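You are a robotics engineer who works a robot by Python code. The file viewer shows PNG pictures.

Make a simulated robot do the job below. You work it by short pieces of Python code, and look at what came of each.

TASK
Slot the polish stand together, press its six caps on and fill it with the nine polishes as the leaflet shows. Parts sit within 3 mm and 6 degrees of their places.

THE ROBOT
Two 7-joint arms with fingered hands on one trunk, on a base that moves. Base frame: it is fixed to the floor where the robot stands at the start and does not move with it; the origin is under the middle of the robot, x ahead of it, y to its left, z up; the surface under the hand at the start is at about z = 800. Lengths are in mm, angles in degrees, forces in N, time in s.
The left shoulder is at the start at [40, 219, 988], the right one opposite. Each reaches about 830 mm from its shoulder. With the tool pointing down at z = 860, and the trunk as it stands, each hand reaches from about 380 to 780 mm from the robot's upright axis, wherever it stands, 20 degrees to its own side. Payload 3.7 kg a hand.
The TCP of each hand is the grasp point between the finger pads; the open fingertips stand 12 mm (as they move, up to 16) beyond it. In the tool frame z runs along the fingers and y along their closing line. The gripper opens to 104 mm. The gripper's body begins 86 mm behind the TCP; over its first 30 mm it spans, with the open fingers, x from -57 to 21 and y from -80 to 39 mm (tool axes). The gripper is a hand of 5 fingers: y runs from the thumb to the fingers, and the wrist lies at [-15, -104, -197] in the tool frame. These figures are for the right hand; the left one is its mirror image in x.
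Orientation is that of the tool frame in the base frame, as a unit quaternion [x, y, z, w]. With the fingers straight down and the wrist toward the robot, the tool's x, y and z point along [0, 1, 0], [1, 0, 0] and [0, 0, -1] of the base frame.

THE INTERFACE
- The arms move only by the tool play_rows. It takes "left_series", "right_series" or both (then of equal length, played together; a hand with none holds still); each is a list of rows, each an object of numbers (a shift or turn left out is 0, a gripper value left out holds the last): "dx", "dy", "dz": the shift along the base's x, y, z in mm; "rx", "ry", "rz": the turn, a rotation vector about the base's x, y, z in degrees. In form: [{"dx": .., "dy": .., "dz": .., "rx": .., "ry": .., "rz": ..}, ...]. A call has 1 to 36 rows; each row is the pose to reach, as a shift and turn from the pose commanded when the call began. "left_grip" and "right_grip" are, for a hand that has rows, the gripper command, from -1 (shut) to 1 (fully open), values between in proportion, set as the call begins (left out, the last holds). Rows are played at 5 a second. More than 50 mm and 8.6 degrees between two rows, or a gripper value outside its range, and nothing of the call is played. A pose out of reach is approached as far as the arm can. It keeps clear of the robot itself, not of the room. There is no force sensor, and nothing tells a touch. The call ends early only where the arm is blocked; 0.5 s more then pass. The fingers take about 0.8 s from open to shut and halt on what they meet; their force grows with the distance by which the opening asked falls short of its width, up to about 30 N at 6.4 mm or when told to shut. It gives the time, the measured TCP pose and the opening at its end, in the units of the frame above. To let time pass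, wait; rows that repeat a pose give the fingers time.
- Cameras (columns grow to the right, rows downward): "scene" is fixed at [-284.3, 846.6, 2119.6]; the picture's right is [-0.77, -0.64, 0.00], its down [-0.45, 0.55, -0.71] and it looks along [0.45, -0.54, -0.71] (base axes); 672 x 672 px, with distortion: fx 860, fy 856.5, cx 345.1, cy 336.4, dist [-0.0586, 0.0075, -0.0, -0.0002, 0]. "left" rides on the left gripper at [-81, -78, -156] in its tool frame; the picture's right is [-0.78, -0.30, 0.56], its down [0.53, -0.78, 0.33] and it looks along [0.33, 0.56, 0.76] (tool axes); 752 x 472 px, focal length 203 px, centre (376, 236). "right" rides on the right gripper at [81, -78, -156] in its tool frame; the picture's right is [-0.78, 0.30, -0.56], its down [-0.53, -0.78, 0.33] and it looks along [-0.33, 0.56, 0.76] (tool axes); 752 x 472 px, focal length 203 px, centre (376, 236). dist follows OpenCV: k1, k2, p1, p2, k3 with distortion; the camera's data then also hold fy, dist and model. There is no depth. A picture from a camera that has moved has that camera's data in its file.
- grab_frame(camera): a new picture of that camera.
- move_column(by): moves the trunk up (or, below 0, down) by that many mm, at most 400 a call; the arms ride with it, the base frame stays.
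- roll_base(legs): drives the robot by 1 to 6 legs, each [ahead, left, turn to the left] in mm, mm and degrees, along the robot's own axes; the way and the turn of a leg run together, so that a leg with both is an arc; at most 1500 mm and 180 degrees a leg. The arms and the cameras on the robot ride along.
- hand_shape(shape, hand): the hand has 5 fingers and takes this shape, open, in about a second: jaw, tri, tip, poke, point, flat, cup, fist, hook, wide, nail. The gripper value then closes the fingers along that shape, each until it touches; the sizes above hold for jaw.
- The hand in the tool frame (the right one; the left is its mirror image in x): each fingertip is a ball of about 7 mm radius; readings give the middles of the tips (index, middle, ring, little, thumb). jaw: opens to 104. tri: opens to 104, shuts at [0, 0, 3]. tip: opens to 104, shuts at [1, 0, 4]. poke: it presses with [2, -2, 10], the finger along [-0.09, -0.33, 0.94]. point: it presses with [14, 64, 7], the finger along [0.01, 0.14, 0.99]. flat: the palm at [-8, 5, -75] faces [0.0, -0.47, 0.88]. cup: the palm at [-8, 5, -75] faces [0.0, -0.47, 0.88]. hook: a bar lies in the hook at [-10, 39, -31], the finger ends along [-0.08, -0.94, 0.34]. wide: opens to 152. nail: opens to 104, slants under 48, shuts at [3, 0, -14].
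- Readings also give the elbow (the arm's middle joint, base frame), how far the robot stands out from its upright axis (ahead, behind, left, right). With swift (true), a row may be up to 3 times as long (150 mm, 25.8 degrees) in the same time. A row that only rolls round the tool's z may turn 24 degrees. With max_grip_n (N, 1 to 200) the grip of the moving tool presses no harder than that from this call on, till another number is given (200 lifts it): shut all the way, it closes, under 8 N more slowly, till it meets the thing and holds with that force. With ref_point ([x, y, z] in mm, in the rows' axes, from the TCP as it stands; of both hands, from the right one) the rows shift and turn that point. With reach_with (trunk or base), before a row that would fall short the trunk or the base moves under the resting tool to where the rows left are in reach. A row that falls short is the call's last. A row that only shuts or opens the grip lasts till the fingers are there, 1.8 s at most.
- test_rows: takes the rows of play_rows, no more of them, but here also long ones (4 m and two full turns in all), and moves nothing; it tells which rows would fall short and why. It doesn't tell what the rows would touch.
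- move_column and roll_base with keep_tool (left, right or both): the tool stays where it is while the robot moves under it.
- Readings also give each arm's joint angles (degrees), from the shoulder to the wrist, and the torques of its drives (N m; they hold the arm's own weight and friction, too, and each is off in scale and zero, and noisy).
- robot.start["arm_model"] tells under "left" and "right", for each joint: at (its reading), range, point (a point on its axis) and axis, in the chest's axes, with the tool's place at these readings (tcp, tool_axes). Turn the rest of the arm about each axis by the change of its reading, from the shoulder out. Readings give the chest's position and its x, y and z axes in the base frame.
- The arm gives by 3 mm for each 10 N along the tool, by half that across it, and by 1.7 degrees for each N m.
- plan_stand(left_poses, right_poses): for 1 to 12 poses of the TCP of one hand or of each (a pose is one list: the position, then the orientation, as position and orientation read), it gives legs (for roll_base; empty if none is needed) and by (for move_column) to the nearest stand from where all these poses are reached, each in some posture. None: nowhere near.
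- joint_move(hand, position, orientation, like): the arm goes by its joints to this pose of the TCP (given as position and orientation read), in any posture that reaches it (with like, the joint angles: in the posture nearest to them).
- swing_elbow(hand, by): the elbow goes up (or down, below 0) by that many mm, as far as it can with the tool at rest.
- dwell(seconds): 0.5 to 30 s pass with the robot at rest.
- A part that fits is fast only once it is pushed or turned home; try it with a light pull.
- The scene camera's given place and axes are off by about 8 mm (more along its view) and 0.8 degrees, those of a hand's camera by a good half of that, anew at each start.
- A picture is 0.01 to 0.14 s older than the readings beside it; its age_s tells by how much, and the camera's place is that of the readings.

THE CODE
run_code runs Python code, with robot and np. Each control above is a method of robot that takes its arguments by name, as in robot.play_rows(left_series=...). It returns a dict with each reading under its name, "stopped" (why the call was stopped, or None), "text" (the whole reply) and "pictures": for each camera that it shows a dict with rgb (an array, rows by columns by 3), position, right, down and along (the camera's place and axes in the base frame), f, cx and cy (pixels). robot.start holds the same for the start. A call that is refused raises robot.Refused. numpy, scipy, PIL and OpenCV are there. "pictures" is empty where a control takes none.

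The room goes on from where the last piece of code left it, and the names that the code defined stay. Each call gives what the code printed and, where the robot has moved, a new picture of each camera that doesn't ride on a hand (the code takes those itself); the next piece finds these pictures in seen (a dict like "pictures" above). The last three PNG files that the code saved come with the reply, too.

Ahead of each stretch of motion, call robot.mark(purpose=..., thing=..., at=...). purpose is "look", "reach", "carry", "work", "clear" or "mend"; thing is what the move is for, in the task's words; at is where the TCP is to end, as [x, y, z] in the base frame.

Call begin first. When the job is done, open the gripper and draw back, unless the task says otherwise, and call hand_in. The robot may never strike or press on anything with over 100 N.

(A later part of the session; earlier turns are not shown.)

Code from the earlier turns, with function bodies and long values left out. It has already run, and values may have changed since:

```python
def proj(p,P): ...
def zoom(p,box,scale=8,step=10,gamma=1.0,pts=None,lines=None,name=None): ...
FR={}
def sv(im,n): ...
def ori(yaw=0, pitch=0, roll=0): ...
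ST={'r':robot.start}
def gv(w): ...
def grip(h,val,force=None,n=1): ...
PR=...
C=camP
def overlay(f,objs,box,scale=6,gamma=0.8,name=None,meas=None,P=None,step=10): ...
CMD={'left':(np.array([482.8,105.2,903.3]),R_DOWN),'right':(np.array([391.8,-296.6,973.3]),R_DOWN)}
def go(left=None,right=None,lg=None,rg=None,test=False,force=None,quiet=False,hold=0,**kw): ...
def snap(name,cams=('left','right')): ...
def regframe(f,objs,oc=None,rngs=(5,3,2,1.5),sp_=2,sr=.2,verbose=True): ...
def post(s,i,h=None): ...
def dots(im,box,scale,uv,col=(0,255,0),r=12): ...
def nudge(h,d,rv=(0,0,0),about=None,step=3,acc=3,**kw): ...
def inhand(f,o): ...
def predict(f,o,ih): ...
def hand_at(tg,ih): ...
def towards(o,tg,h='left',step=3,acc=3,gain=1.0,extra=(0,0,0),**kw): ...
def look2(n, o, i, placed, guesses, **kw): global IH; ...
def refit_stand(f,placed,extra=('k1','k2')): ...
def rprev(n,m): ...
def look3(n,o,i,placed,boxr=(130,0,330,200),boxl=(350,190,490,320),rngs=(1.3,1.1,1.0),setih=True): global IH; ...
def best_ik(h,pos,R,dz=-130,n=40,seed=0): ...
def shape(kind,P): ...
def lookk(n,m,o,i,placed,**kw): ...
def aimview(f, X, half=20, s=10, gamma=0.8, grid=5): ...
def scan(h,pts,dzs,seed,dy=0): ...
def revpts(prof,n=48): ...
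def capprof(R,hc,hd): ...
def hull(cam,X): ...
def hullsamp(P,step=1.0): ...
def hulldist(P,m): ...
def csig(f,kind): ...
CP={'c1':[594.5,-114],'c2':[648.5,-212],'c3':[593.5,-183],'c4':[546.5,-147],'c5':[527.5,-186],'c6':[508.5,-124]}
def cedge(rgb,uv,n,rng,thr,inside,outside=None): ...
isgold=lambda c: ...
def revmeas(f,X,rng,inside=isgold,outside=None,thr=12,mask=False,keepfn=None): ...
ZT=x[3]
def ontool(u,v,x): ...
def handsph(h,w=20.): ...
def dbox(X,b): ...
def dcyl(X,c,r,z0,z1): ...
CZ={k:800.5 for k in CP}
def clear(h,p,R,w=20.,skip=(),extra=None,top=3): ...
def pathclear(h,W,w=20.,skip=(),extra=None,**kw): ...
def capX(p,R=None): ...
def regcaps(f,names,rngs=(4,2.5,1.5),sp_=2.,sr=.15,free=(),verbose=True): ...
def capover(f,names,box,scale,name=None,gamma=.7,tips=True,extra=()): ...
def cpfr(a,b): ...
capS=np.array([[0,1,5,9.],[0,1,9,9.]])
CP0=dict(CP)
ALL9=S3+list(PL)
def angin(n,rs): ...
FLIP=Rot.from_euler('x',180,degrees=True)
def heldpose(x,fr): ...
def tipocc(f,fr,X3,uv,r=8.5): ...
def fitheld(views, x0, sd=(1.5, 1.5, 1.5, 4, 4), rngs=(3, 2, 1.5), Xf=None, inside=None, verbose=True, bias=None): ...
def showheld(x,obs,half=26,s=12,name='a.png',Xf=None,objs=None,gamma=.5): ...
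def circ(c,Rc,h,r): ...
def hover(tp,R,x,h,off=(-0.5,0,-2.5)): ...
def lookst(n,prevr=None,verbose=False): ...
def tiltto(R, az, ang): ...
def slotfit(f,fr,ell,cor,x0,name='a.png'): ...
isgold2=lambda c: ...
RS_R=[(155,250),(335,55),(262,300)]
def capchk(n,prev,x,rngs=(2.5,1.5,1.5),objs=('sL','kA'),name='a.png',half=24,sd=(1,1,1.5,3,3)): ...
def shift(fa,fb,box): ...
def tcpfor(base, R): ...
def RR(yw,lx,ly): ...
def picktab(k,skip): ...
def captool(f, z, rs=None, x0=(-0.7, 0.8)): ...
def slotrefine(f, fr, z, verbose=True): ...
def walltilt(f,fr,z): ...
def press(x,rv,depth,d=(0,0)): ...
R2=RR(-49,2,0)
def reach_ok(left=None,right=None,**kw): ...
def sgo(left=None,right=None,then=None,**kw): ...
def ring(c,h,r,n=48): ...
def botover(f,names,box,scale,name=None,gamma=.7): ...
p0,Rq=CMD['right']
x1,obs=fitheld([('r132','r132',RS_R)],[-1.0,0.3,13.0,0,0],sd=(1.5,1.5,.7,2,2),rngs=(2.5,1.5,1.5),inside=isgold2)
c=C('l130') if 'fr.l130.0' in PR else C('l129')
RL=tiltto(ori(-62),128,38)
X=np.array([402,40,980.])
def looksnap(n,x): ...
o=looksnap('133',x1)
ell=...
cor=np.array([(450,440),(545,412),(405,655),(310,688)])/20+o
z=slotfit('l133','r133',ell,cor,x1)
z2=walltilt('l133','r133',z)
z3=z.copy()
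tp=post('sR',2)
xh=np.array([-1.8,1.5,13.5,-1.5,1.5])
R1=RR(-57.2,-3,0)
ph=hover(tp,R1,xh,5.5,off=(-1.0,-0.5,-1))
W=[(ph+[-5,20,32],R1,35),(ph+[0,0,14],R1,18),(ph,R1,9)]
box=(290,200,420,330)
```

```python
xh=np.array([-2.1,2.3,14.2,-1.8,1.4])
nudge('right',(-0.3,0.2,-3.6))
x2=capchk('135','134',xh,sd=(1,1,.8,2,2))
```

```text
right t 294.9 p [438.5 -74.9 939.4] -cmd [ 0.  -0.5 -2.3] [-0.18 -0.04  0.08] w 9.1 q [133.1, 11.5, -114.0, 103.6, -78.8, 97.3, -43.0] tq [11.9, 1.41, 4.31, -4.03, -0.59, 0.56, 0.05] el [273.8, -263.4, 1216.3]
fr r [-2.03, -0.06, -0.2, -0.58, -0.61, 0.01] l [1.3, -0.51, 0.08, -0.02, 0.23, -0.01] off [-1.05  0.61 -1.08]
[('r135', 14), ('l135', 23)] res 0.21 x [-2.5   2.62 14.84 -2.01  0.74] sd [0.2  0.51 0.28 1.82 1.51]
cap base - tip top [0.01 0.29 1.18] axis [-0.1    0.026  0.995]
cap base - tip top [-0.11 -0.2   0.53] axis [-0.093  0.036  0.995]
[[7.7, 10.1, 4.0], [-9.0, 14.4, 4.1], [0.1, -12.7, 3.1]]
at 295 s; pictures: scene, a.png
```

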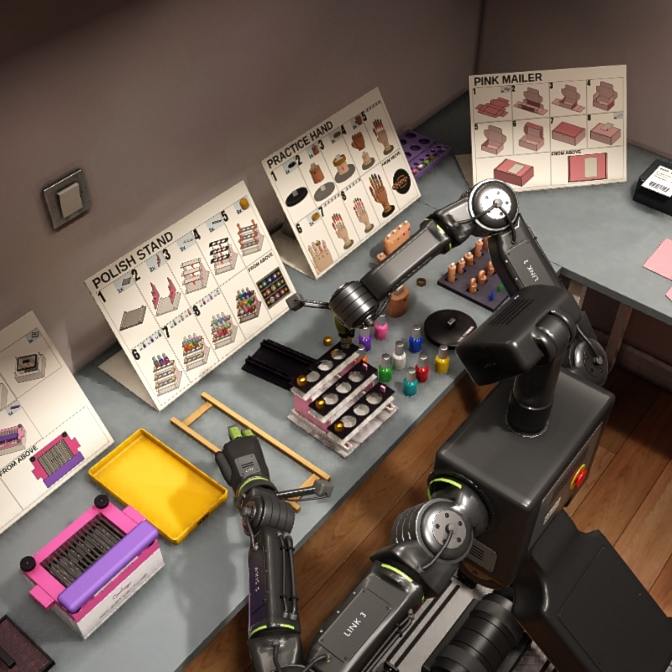

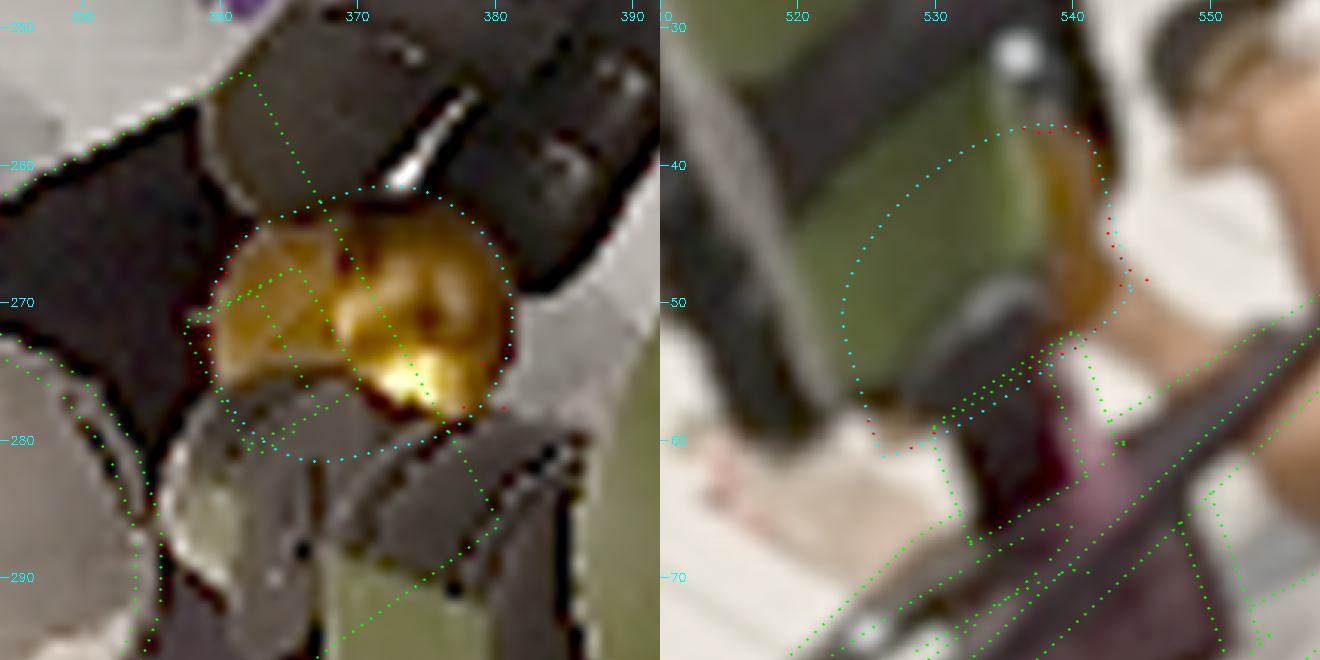

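```python
robot.mark(purpose='work',thing='gold cap 4',at=[438,-75,929])
p0,Rq=CMD['right']
go(right=[(p0+[-0.1,0,-4.4],Rq,1.5)],acc=2)
x2=capchk('136','135',xh,sd=(1,1,1.2,2,2))
```

```text
right t 296.1 p [438.5 -74.3 937.2] -cmd [ 0.1  0.1 -0.1] [-0.18 -0.04  0.08] w 9.1 q [132.8, 11.5, -114.2, 103.9, -79.0, 97.1, -42.6] tq [11.57, 1.22, 3.96, -4.3, -0.59, 0.54, 0.1] el [278.6, -262.9, 1215.9]
fr r [-2.7, 3.43, -1.66, -0.67, -0.54, 0.02] l [1.31, -0.43, 0.1, -0.02, 0.24, 0.0] off [-0.89  0.99  0.48]
[('r136', 13), ('l136', 28)] res 0.22 x [-2.91  2.76 15.43 -1.79  1.31] sd [0.19 0.51 0.28 1.79 1.59]
cap base - tip top [ 0.07  0.64 -1.66] axis [-0.1    0.028  0.995]
cap base - tip top [-0.28 -0.2  -2.9 ] axis [-0.099  0.029  0.995]
[[7.7, 10.1, 4.0], [-9.0, 14.4, 4.1], [0.1, -12.7, 3.1]]
at 296 s; pictures: scene, a.png
```

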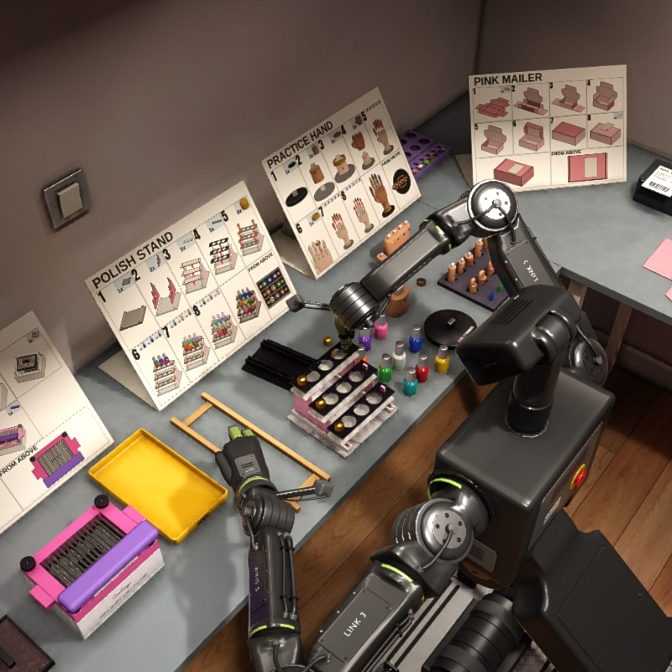

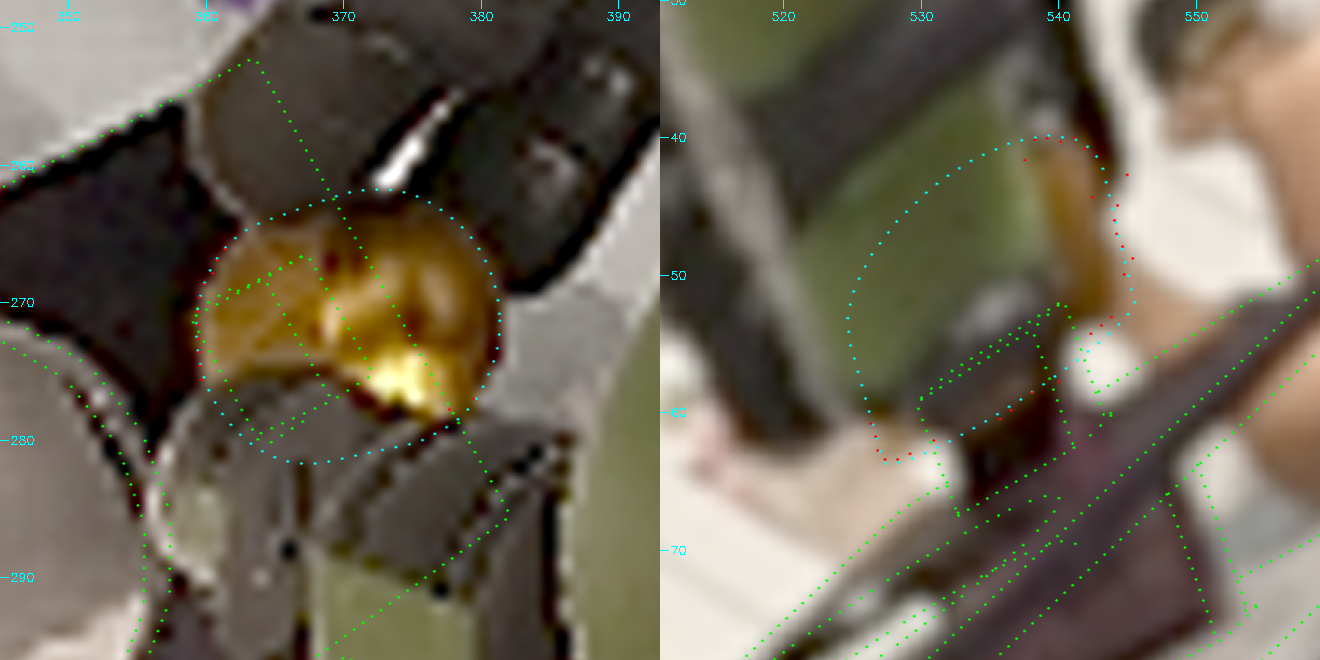

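```python
xh=np.array([-2.1,2.0,13.8,-1.8,1.4])
press(xh,(0,4.5,0),2.7,d=(0,-0.2))
x2=capchk('137','136',xh,name='b.png')
```

```text
right t 300.0 p [439.3 -74.8 929.4] -cmd [-0.2 -0.2  6.7] [-0.06 -0.08  0.19] w 8.7 q [130.5, 11.6, -114.1, 100.8, -77.6, 97.6, -46.7] tq [7.88, 0.37, 2.44, -1.95, 0.6, -0.1, 0.01] el [284.4, -267.5, 1206.8]
fr r [-2.8, 2.06, -0.31, -0.64, -0.63, 0.01] l [1.23, -2.03, 0.06, -0.03, 0.22, 0.04] off [-0.51  1.01  6.71]
[('r137', 13), ('l137', 17)] res 0.4 x [-3.48 -3.34 12.86 -7.9   1.42] sd [0.42 0.8  0.4  4.87 2.61]
cap base - tip top [ 0.29  0.79 -9.67] axis [-0.023  0.023  0.999]
cap base - tip top [-3.76  4.53 -8.71] axis [-0.081  0.111  0.99 ]
[[8.9, 8.1, 2.9], [-10.0, 13.9, 3.4], [1.0, -11.4, 2.8]]
at 300 s; pictures: scene, b.png
```

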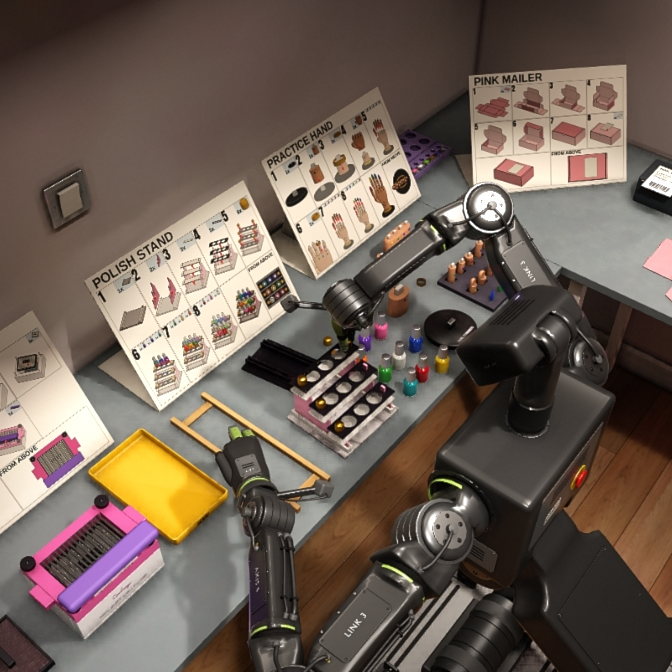

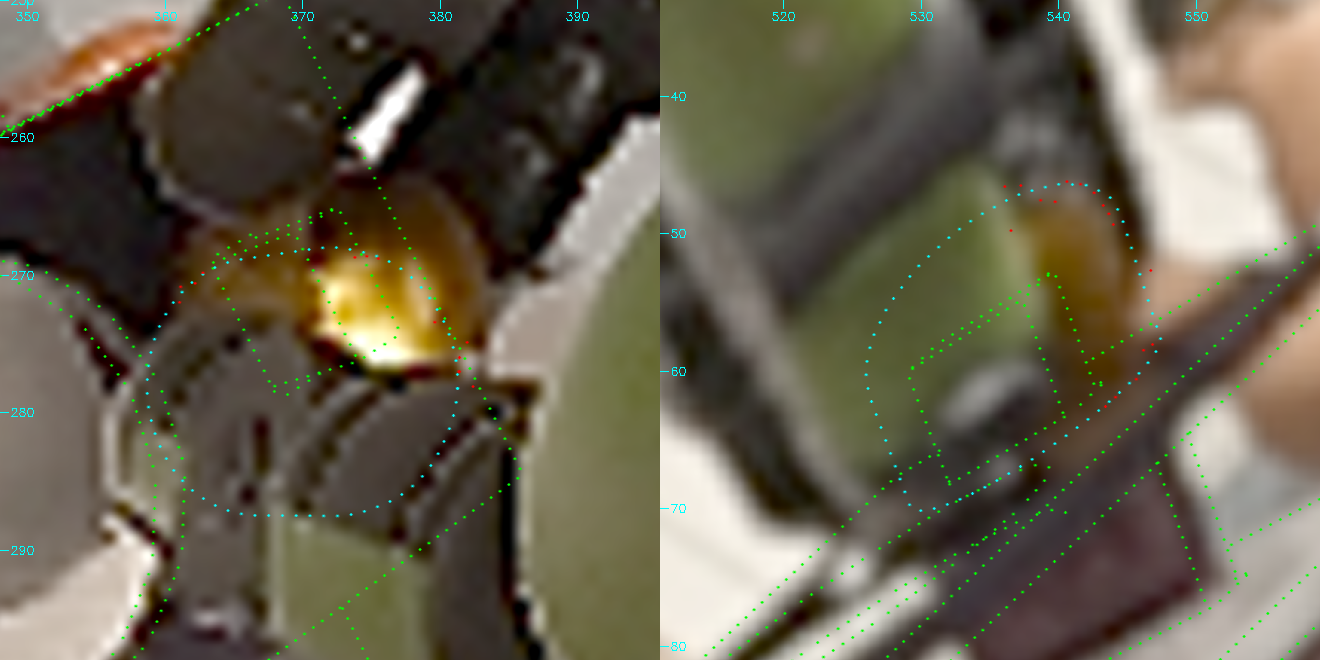

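```python
p0,Rq=CMD['right']
go(right=[(p0+[0,0,11.0],Rq,3)],acc=3)
snap('138')
box=(515,25,745,125)
sv(np.vstack([zoom(FR['l137'],box,5,gamma=.55),zoom(FR['l138'],box,5,gamma=.55)]),'a.png')
for nm,b in dict(baseL=(476,198,520,216),baseR=(715,95,750,115),tipM=(583,50,603,68),tipF=(658,50,684,66),shelfC=(545,62,572,80),cap=(536,46,546,60)).items(): print(nm,shift('l137','l138',b))
```

```text
right t 301.2 p [440.5 -74.5 934.3] -cmd [1.  0.1 0.6] [0.07 0.31 0.33] w 8.4 q [130.9, 11.6, -113.6, 100.5, -77.0, 98.2, -47.3] tq [13.09, 1.78, 4.7, -4.49, -0.72, 0.69, 0.14] el [283.2, -266.8, 1206.7]
baseL [ 0.38 -0.13  0.98]
baseR [ 1.77 -0.46  0.98]
tipM [ 1.15 -2.96  0.82]
tipF [ 1.49 -2.42  0.92]
shelfC [ 0.13 -2.51  0.89]
cap [ 0.06 -4.64  0.92]
at 301 s; pictures: scene, a.png
```

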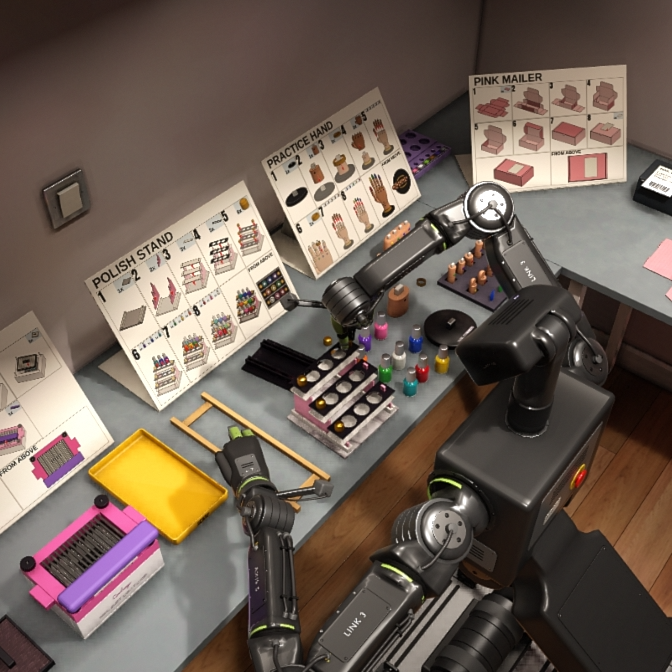

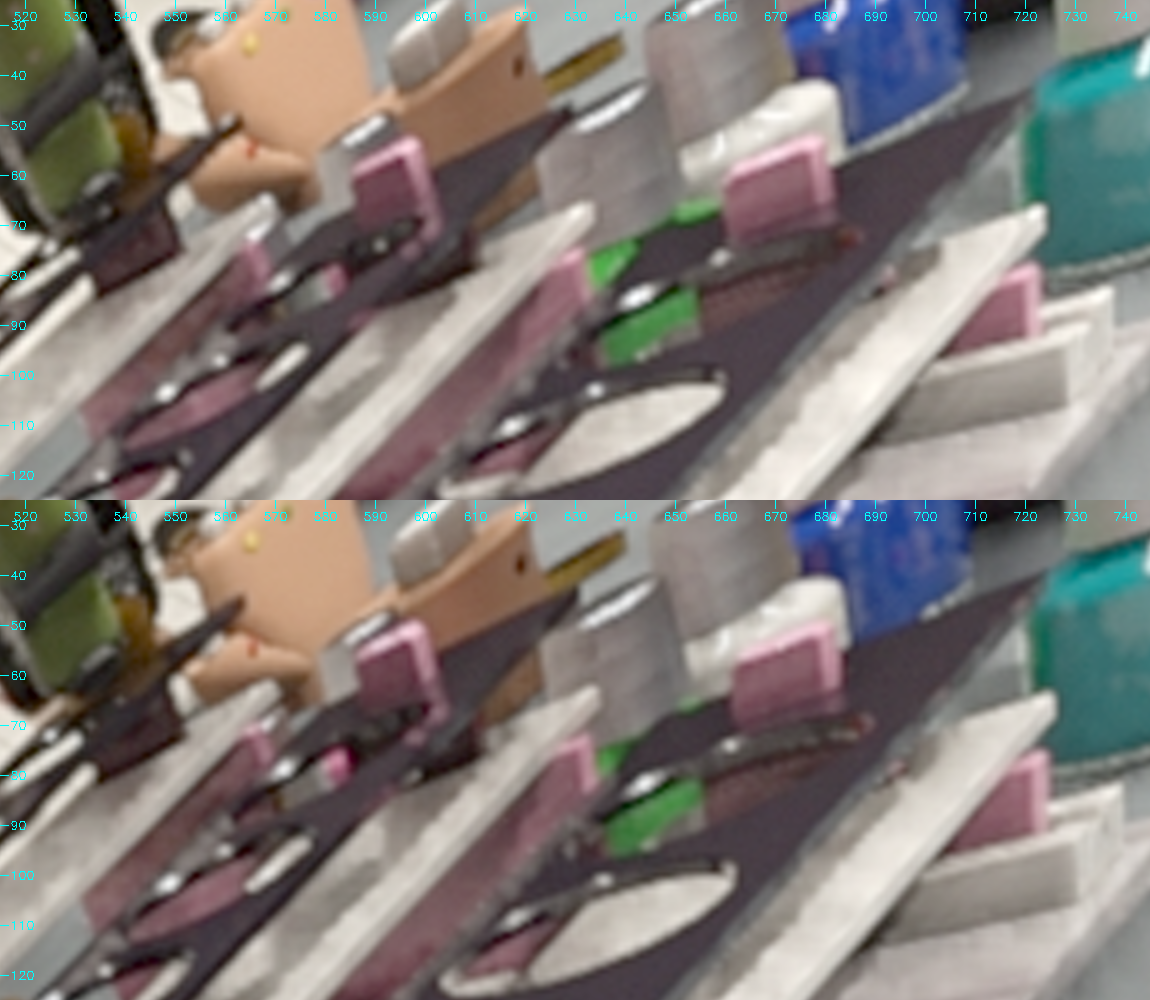

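```python
p0,Rq=CMD['right']
go(right=[(p0+[-0.2,0,-6.3],Rq,3)],acc=3)
robot.mark(purpose='clear',thing='gold cap 4',at=[438,-75,955])
grip('right',gv(25),force=200,n=2)
CP['s4']=tp[:2].copy(); CZ['s4']=tp[2]-10.1
tgt=np.r_[CP['c4'],ZT]; R2=RR(-97,0,0); pt=tcpfor(tgt,R2)+[2.5,1.0,1.0]
print(clear('right',pt,R2,w=25,skip=('c4',)))
p0,Rq=CMD['right']
W=[(p0+[0,0,24],Rq,12),(p0+[55,-35,32],ori(-75),35),(pt+[3,2,95],R2,40),(pt+[1,0,55],R2,26),(pt+[0,0,21],R2,14)]
pathclear('right',W+[(pt,R2,7)],w=25)
reach_ok(right=W+[(pt,R2,14)])
```

```text
right t 302.3 p [440.1 -74.8 930.3] -cmd [ 0.8 -0.2  2.9] [-0.06 -0.08  0.19] w 8.3 q [130.6, 11.7, -113.8, 100.9, -77.5, 97.9, -46.6] tq [10.01, 0.18, 3.78, -3.72, 0.23, 0.33, -0.03] el [284.0, -267.5, 1205.9]
right t 303.7 p [439.1 -75.8 928.2] -cmd [-0.2 -1.2  0.8] [-0.2  -0.01  0.09] w 26.9 q [130.4, 11.5, -114.0, 101.1, -77.6, 97.8, -46.3] tq [11.64, 0.81, 4.16, -3.83, -0.29, 0.36, 0.09] el [285.5, -262.3, 1207.5]
  tips [[8.8, 19.8, 3.6], [-9.5, 20.5, 4.0], [-24.7, -6.6, -56.0], [-36.9, -8.5, -64.4], [-0.5, -20.4, 2.6]]
[(17.8, 'purple', [-44, 20, -60]), (26.9, 'c6', [0, -25, -8]), (27.8, 'H', [0, -25, -8])]
4s4 10s4 12s4 15s4 28s4 44kC 54kC 68pur 64pur 55pur 44c4 31c4 19c4 10c4 5c4 3c4 3c4
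15 rows every row is in reach
at 304 s; pictures: scene
```

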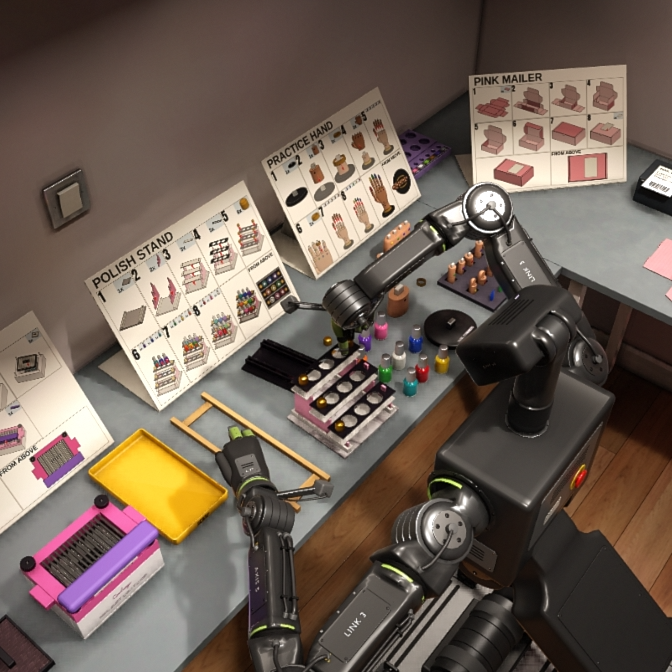

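```python
W=[(p0+[0,0,28],Rq,12),(p0+[55,-35,34],ori(-75),35),(pt+[3,2,95],R2,40),(pt+[1,0,55],R2,26),(pt+[0,0,21],R2,14)]
robot.mark(purpose='reach',thing='gold cap 5',at=[546,-146,813])
sgo(right=W)
snap('139')
for i,v in enumerate([-0.5,-0.5,-1.2,0,0.05,0]): PR['fr.r139.%d'%i]=v; PR['fr.l139.%d'%i]=0.
regframe('l139',ALL9,rngs=(4,3,2,1.5,1.5))
box=(500,25,745,125)
im=overlay('l139',ALL9,box,5)
dots(im,box,5,hullsamp(hull(C('l139'),capX(np.r_[CP['s4'],CZ['s4']]))[0])[0],(0,255,255)); sv(im,'a.png')
x,obs=captool('r139',ST['r']['right_position'][2]-800.8)
im=capover('r139',[],(300,215,480,380),5,None,gamma=.6,extra=[capX(*heldpose(x,'r139'))]); sv(im,'b.png')
```

```text
14 rows every row is in reach
right t 307.0 p [ 547.8 -146.5  836.1] -cmd [-0.5 -0.9  0.9] [ 0.23 -0.01  0.12] w 25.8 q [112.3, 5.6, -127.2, 65.3, -75.0, 101.1, -35.6] tq [16.6, 0.8, 3.68, -3.78, -0.41, 0.65, 0.08] el [335.6, -233.7, 1120.2]
l139 B:379/537(0.29) sR:83/96(0.31) sL:70/164(0.24) wA:176/207(0.17) wB:84/171(0.12) wC:117/188(0.18) kA:332/531(0.24) kB:253/390(0.22) kC:160/307(0.41)
[('r139', 31)] res 0.21 x [-2.55  0.74 35.3   0.    0.  ] sd [0.21 0.18 0.01 0.01 0.01]
at 307 s; pictures: scene, a.png, b.png
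```

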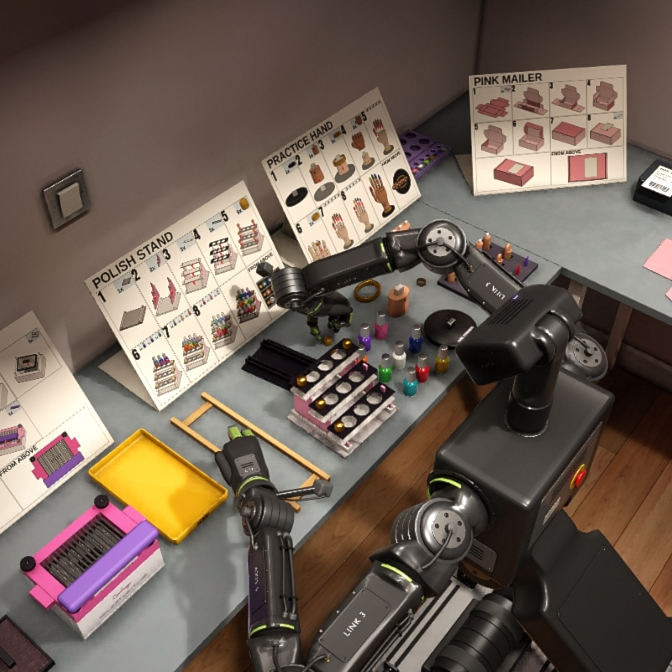

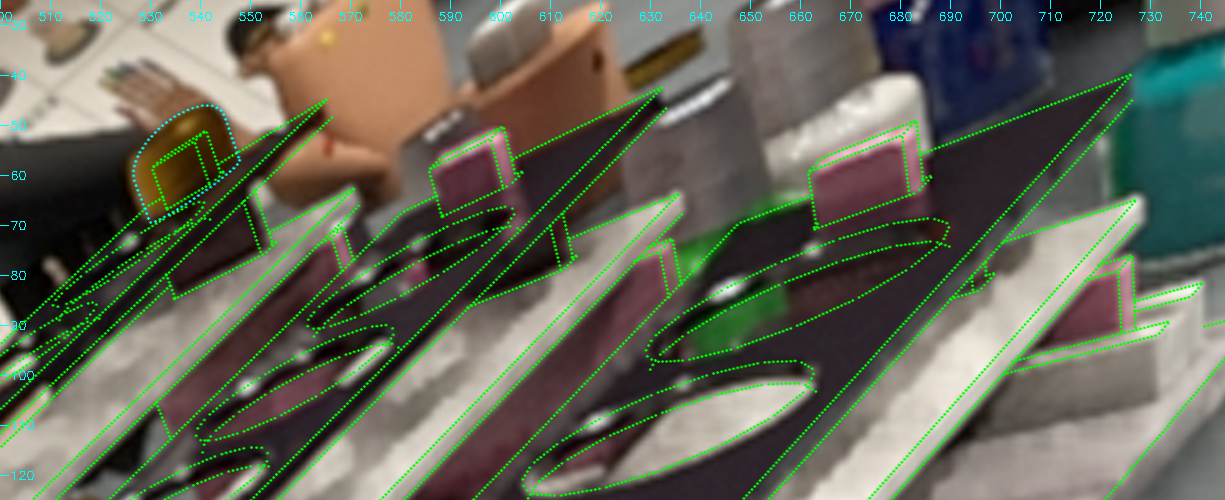

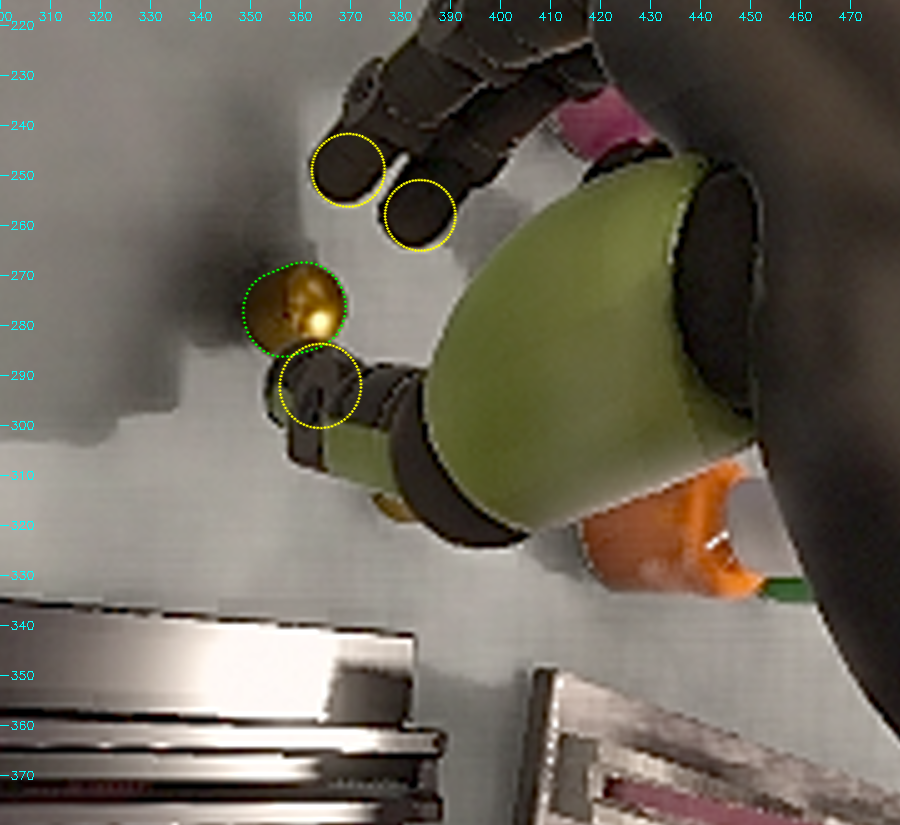

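```python
p0,Rq=CMD['right']
go(right=[(p0+[-1.1,0.3,-10],Rq,7),(p0+[-1.1,0.3,-21.2],Rq,5)],acc=3)
snap('140',('right',))
x,obs=captool('r140',ST['r']['right_position'][2]-800.8)
im=capover('r140',[],(335,235,425,310),10,None,gamma=.5,extra=[capX(*heldpose(x,'r140'))]); sv(im,'a.png')
```

```text
right t 308.3 p [ 547.8 -146.   814.1] -cmd [ 0.6 -0.7  0.1] [ 0.23 -0.01  0.12] w 25.8 q [110.2, 5.4, -127.7, 65.6, -75.9, 99.4, -34.3] tq [16.02, -0.3, 3.48, -3.98, -0.37, 0.52, 0.15] el [343.1, -234.3, 1108.0]
[('r140', 33)] res 0.35 x [ 2.03 -3.   13.3   0.   -0.  ] sd [0.2  0.21 0.01 0.01 0.01]
at 308 s; pictures: scene, a.png
```

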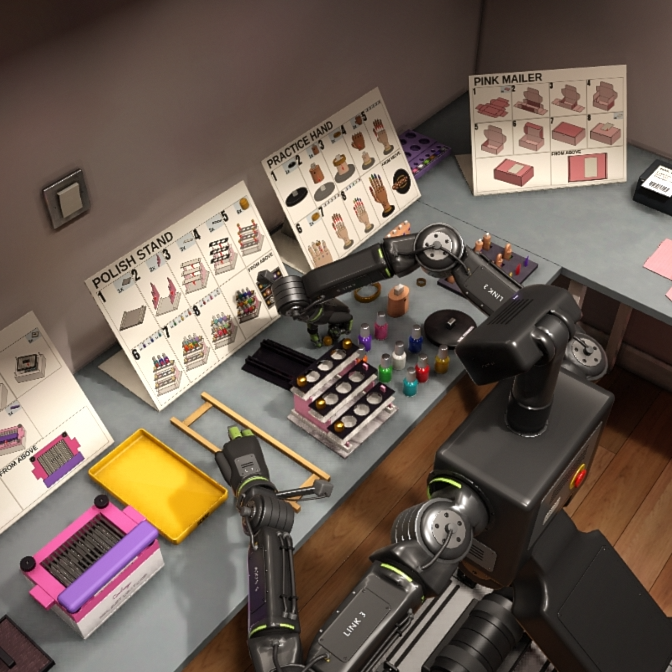

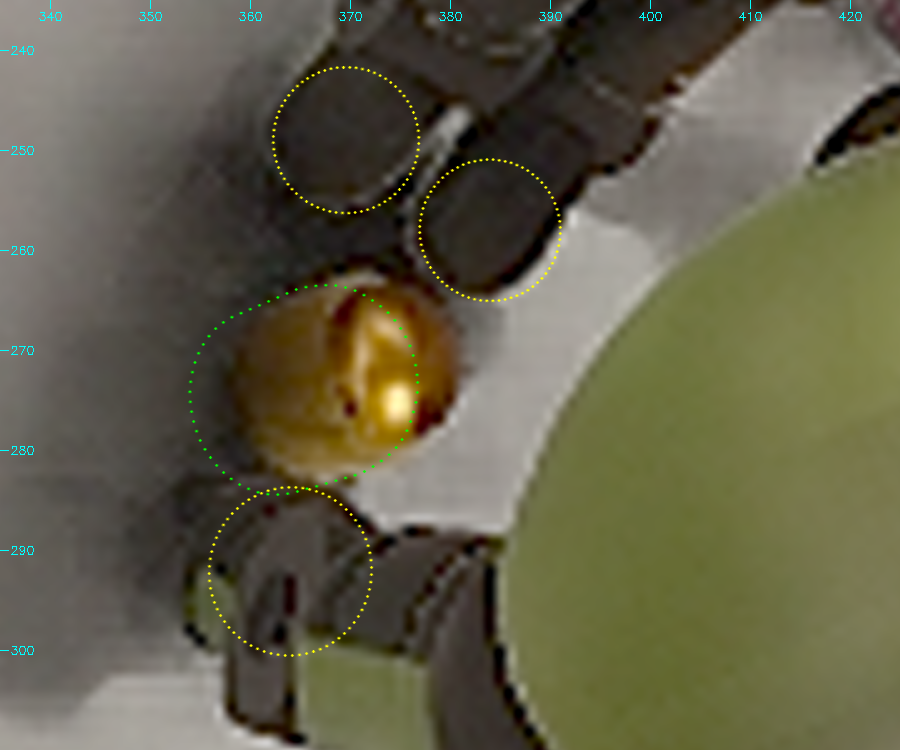

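```python
grip('right',-1,force=7,n=5)
CP0['c4']=CP.pop('c4')
robot.mark(purpose='carry',thing='gold cap 5',at=[392,-75,898])
p0,Rq=CMD['right']
go(right=[(p0+[0,0,10],Rq,5),(p0+[1,0,38],Rq,12)],acc=4)
snap('141',('right',))
print([ST['r']['right_fingertips'][i] for i in(0,1,4)])
for i in range(6): PR['fr.r141.%d'%i]=0.
x1,obs=fitheld([('r141','r141',RS_R)],[-1.3,1.0,13.0,0,0],sd=(1.5,1.5,.7,2,2),rngs=(2.5,1.5,1.5),inside=isgold2)
showheld(x1,obs,half=22,s=14)
RL=tiltto(ori(-92),124,38); X=np.array([392,25,975.])
cb=X+RL.apply([-1,0,13]); d=c['position']-cb; L=np.linalg.norm(d); print(X,'px',proj(c,cb[None])[0].round(0),'dist',L.round(0),'cos',(d@RL.apply([0,0,1])/L).round(2))
W=[(p0+[-3,5,105],Rq,30),(np.array([490,-85,978.]),tiltto(ori(-95),124,10),45),(X,RL,40)]
pathclear('right',W,w=10,extra=capS); reach_ok(right=W)
```

```text
right t 310.2 p [ 547.9 -145.7  813.9] -cmd [ 0.7 -0.4 -0.1] [ 0.23 -0.01  0.12] w 9.8 q [110.2, 5.4, -127.7, 65.5, -75.9, 99.4, -34.3] tq [16.43, 0.4, 3.76, -3.28, -0.36, 0.59, 0.05] el [342.1, -232.6, 1104.1]
  tips [[8.1, 8.3, 3.2], [-8.9, 11.5, 3.8], [-25.8, -7.1, -62.5], [-36.6, -7.0, -68.4], [-0.4, -15.2, 3.7]]
right t 312.1 p [ 548.6 -145.9  853.1] -cmd [ 0.4 -0.6  1.1] [ 0.23 -0.01  0.12] w 9.6 q [113.5, 5.6, -126.2, 64.4, -74.8, 102.9, -36.9] tq [16.4, 0.11, 4.0, -3.61, -0.4, 0.64, 0.12] el [335.6, -234.0, 1125.9]
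[[7.8, 8.9, 4.0], [-8.9, 11.5, 3.8], [-0.4, -15.2, 3.7]]
[('r141', 13)] res 0.14 x [-2.19 -0.36 13.03 -0.1  -0.04] sd [0.37 0.56 0.69 1.99 1.99]
[392.  25. 975.] px [505.  40.] dist 252.0 cos 0.59
43pur 54pur 68pur 66kC 51kC 40s4 36s4 41s4 42kC 44kC 46kC
11 rows every row is in reach
at 312 s; pictures: scene, a.png
```

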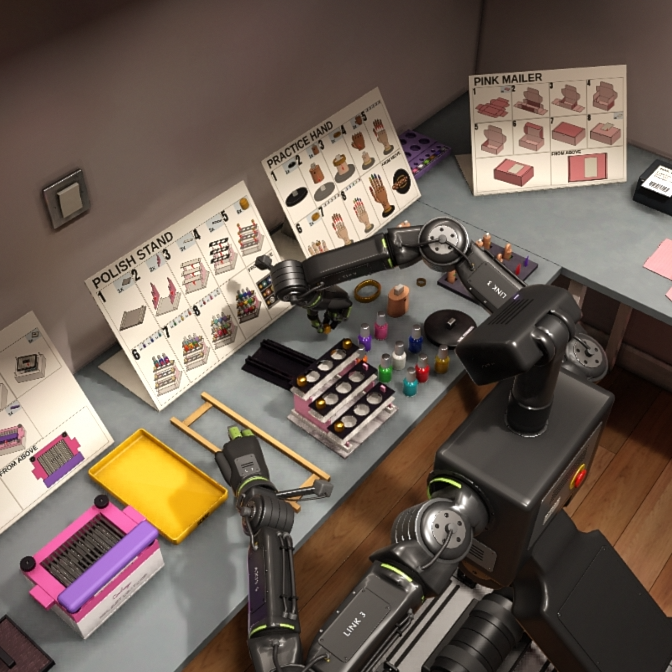

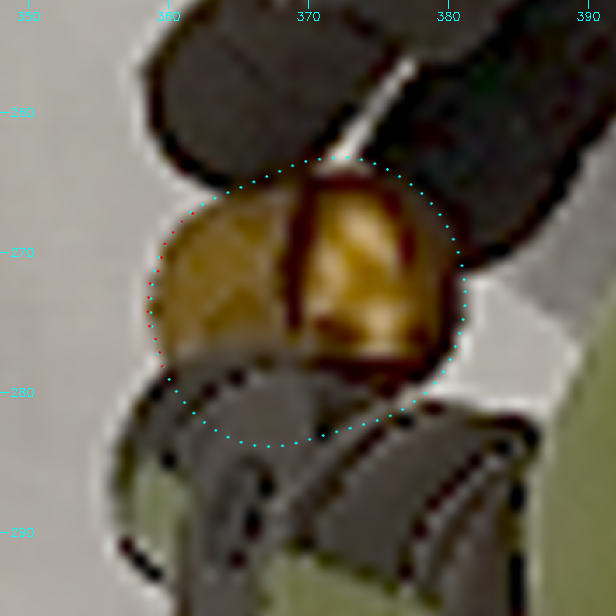

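```python
sgo(right=W)
o=looksnap('142',x1)
```

```text
11 rows every row is in reach
right t 314.7 p [391.9  24.5 975.4] -cmd [-0.1 -0.5  0.4] [-0.09  0.08 -0.14] w 8.7 q [122.2, 7.5, -103.9, 73.9, -40.9, 106.0, -29.8] tq [13.84, 1.73, 5.39, -3.82, 0.38, 0.36, 0.06] el [310.7, -239.4, 1170.2]
(np.int64(484), np.int64(11), np.int64(528), np.int64(56))
at 315 s; pictures: scene, a.png
```

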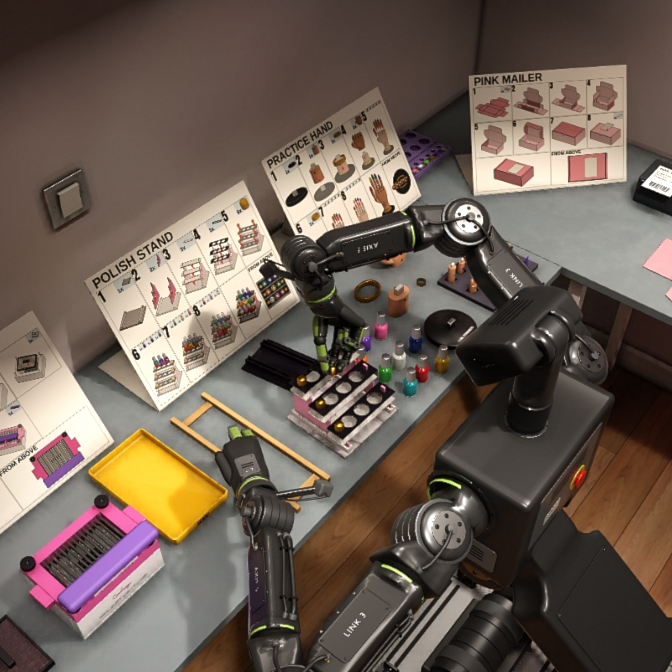

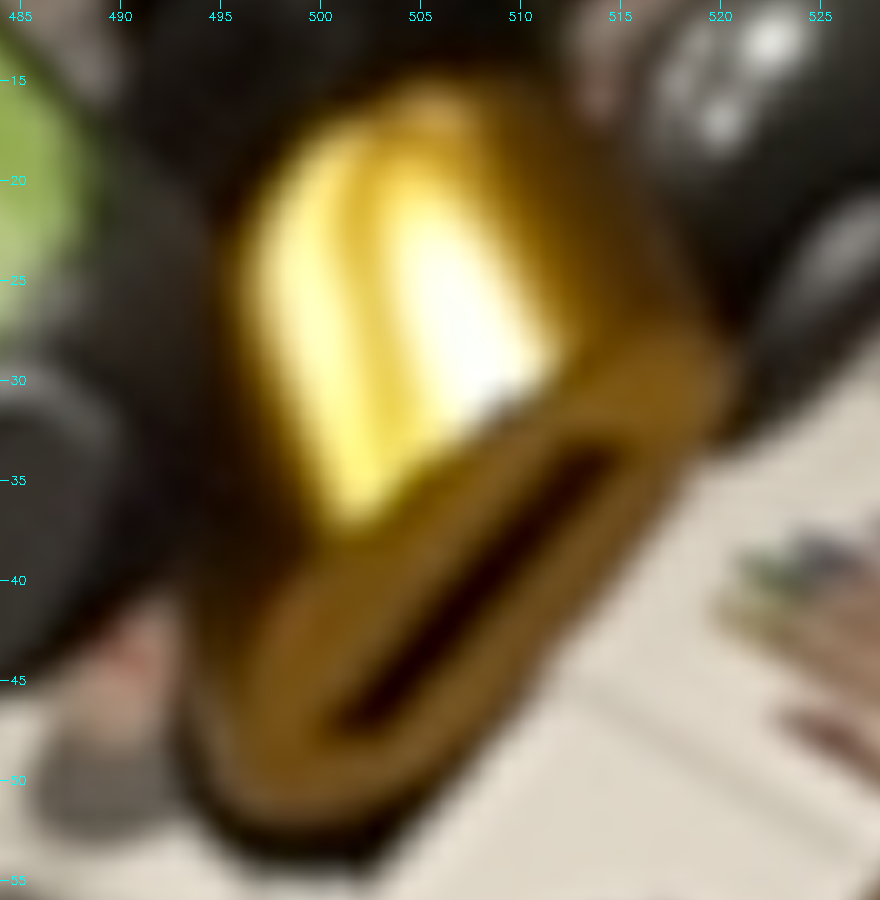

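```python
ell=np.array([(738,375),(705,325),(640,330),(540,392),(440,462),(340,555),(255,650),(222,745),(250,820),(330,825),(430,765),(520,680),(610,575),(695,465)])/20+o
cor=np.array([(555,435),(632,440),(385,738),(312,735)])/20+o
z=slotfit('l142','r142',ell,cor,x1)
slotrefine('l142','r142',z); z2=walltilt('l142','r142',z); slotrefine('l142','r142',z2)
z3=z.copy(); z3[3:5]=0; slotrefine('l142','r142',z3)
```

```text
cost 9.5 pos [-2.  -0.6 16.5] tilt [-7.9  1.6] slot angle in tool (x->y) -10.9 +- 2.7 size [10.8   4.94  9.02]
refined: centre [0.41 0.62] angle -14.8 size [10.69  4.48] blur 0.75 rms 4.0
tilt about the view axis: ellipse 3.3 highlights 2.0 -> tilt [-7.1  2.7]
refined: centre [0.41 0.61] angle -12.8 size [10.82  4.4 ] blur 0.73 rms 4.0
refined: centre [0.32 0.5 ] angle -14.5 size [10.68  3.54] blur 0.72 rms 5.1
at 315 s; pictures: a.png
```

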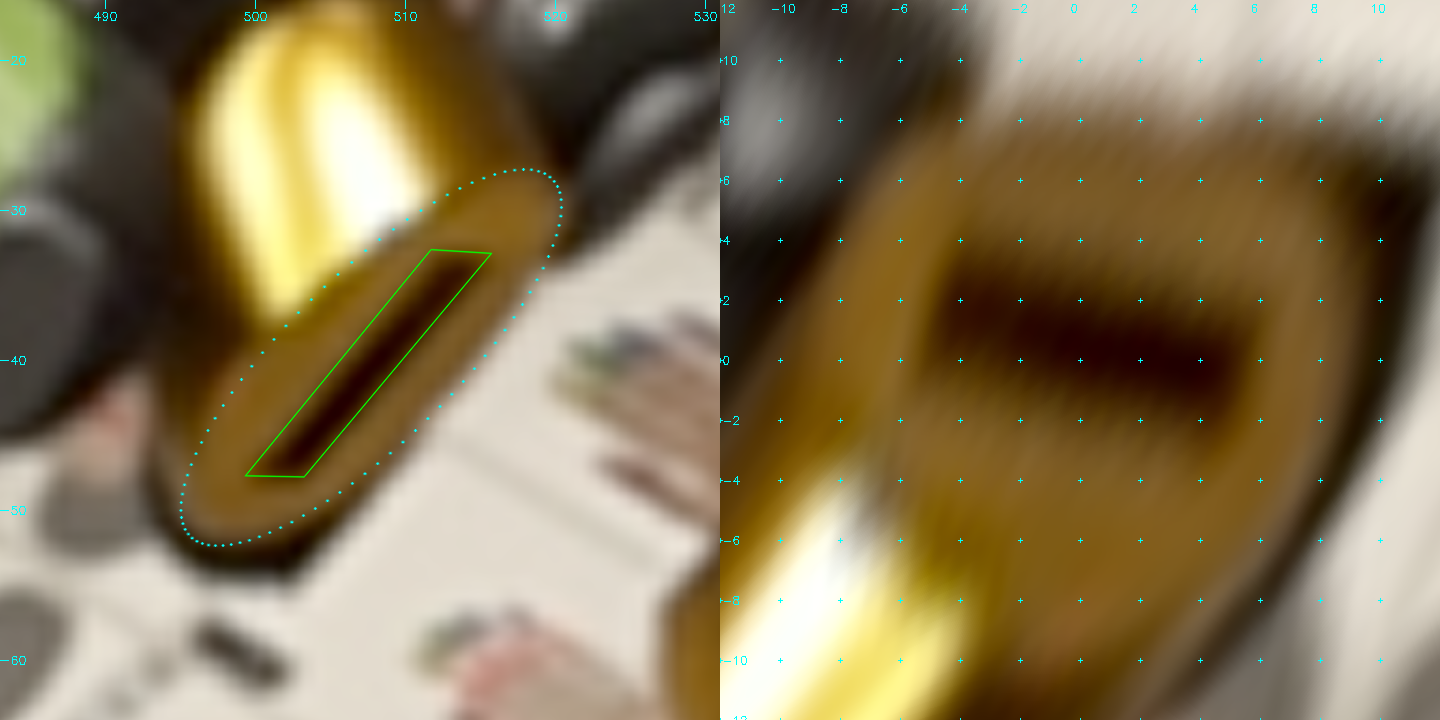

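```python
sv(np.hstack([zoom(FR[f],(348,250,392,294),12,gamma=.5) for f in ('r141','r142')]),'c.png')
tp=post('sR',1); print(tp)
xh=np.array([-2.1,0.2,13.3,-4,0.8]); R1=RR(-105.5,-5,-3.5)
ph=hover(tp,R1,xh,5.5,off=(-1.0,-0.5,-0.5)); print(ph)
print(clear('right',ph+[0,0,-16],RR(-105.5,-1,-3.5),w=24,skip=('sR','kB')))
W=[(ph+[-10,22,42],R1,35),(ph+[0,0,15],R1,18),(ph,R1,9)]
pathclear('right',W,w=10,extra=capS)
sgo(right=W,then=[(ph+[0,0,-22],R1,20)])
x2=capchk('143',None,xh,sd=(1.2,1.2,1.2,3,3))
box=(290,200,420,330); sv(np.hstack([overlay('r143',ALL9,box,6,.5),zoom(FR['r143'],box,6,gamma=.5)]),'b.png')
```

```text
[391.9734237  -75.22335658 895.39020368]
[393.88512487 -75.90759039 914.77326728]
[(7.8, 'kC', [0, -29, -18]), (11.8, 'wC', [0, -19, 3]), (21.7, 'wB', [-8, 19, 4])]
46kC 45kC 44kC 43kC 42kC 41kC 39kC 34kC 25kC 15kC 9sR 1sR
14 rows every row is in reach
right t 317.8 p [393.4 -77.3 914.2] -cmd [-0.5 -1.4 -0.6] [ 0.08 -0.12  0.07] w 8.7 q [131.3, 7.9, -118.2, 97.1, -54.1, 101.0, -2.0] tq [12.25, 1.65, 4.58, -3.58, -0.08, 0.66, 0.16] el [282.7, -245.2, 1209.2]
fr r [-0.42, 1.67, -0.59, -0.28, -0.21, 0.07] l [1.18, -0.95, -0.1, -0.02, 0.14, 0.07] off [ 0.32 -0.64 -1.52]
[('r143', 16), ('l143', 42)] res 0.27 x [-1.85  0.23 14.62 -3.79  5.48] sd [0.34 0.37 0.18 1.83 2.58]
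cap base - tip top [ 1.37 -0.14  4.48] axis [-0.086  0.01   0.996]
cap base - tip top [ 1.73 -0.15  3.18] axis [-0.165  0.028  0.986]
[[8.7, 8.5, 3.3], [-8.9, 11.5, 3.8], [0.2, -13.6, 3.4]]
at 318 s; pictures: scene, c.png, a.png, b.png
```

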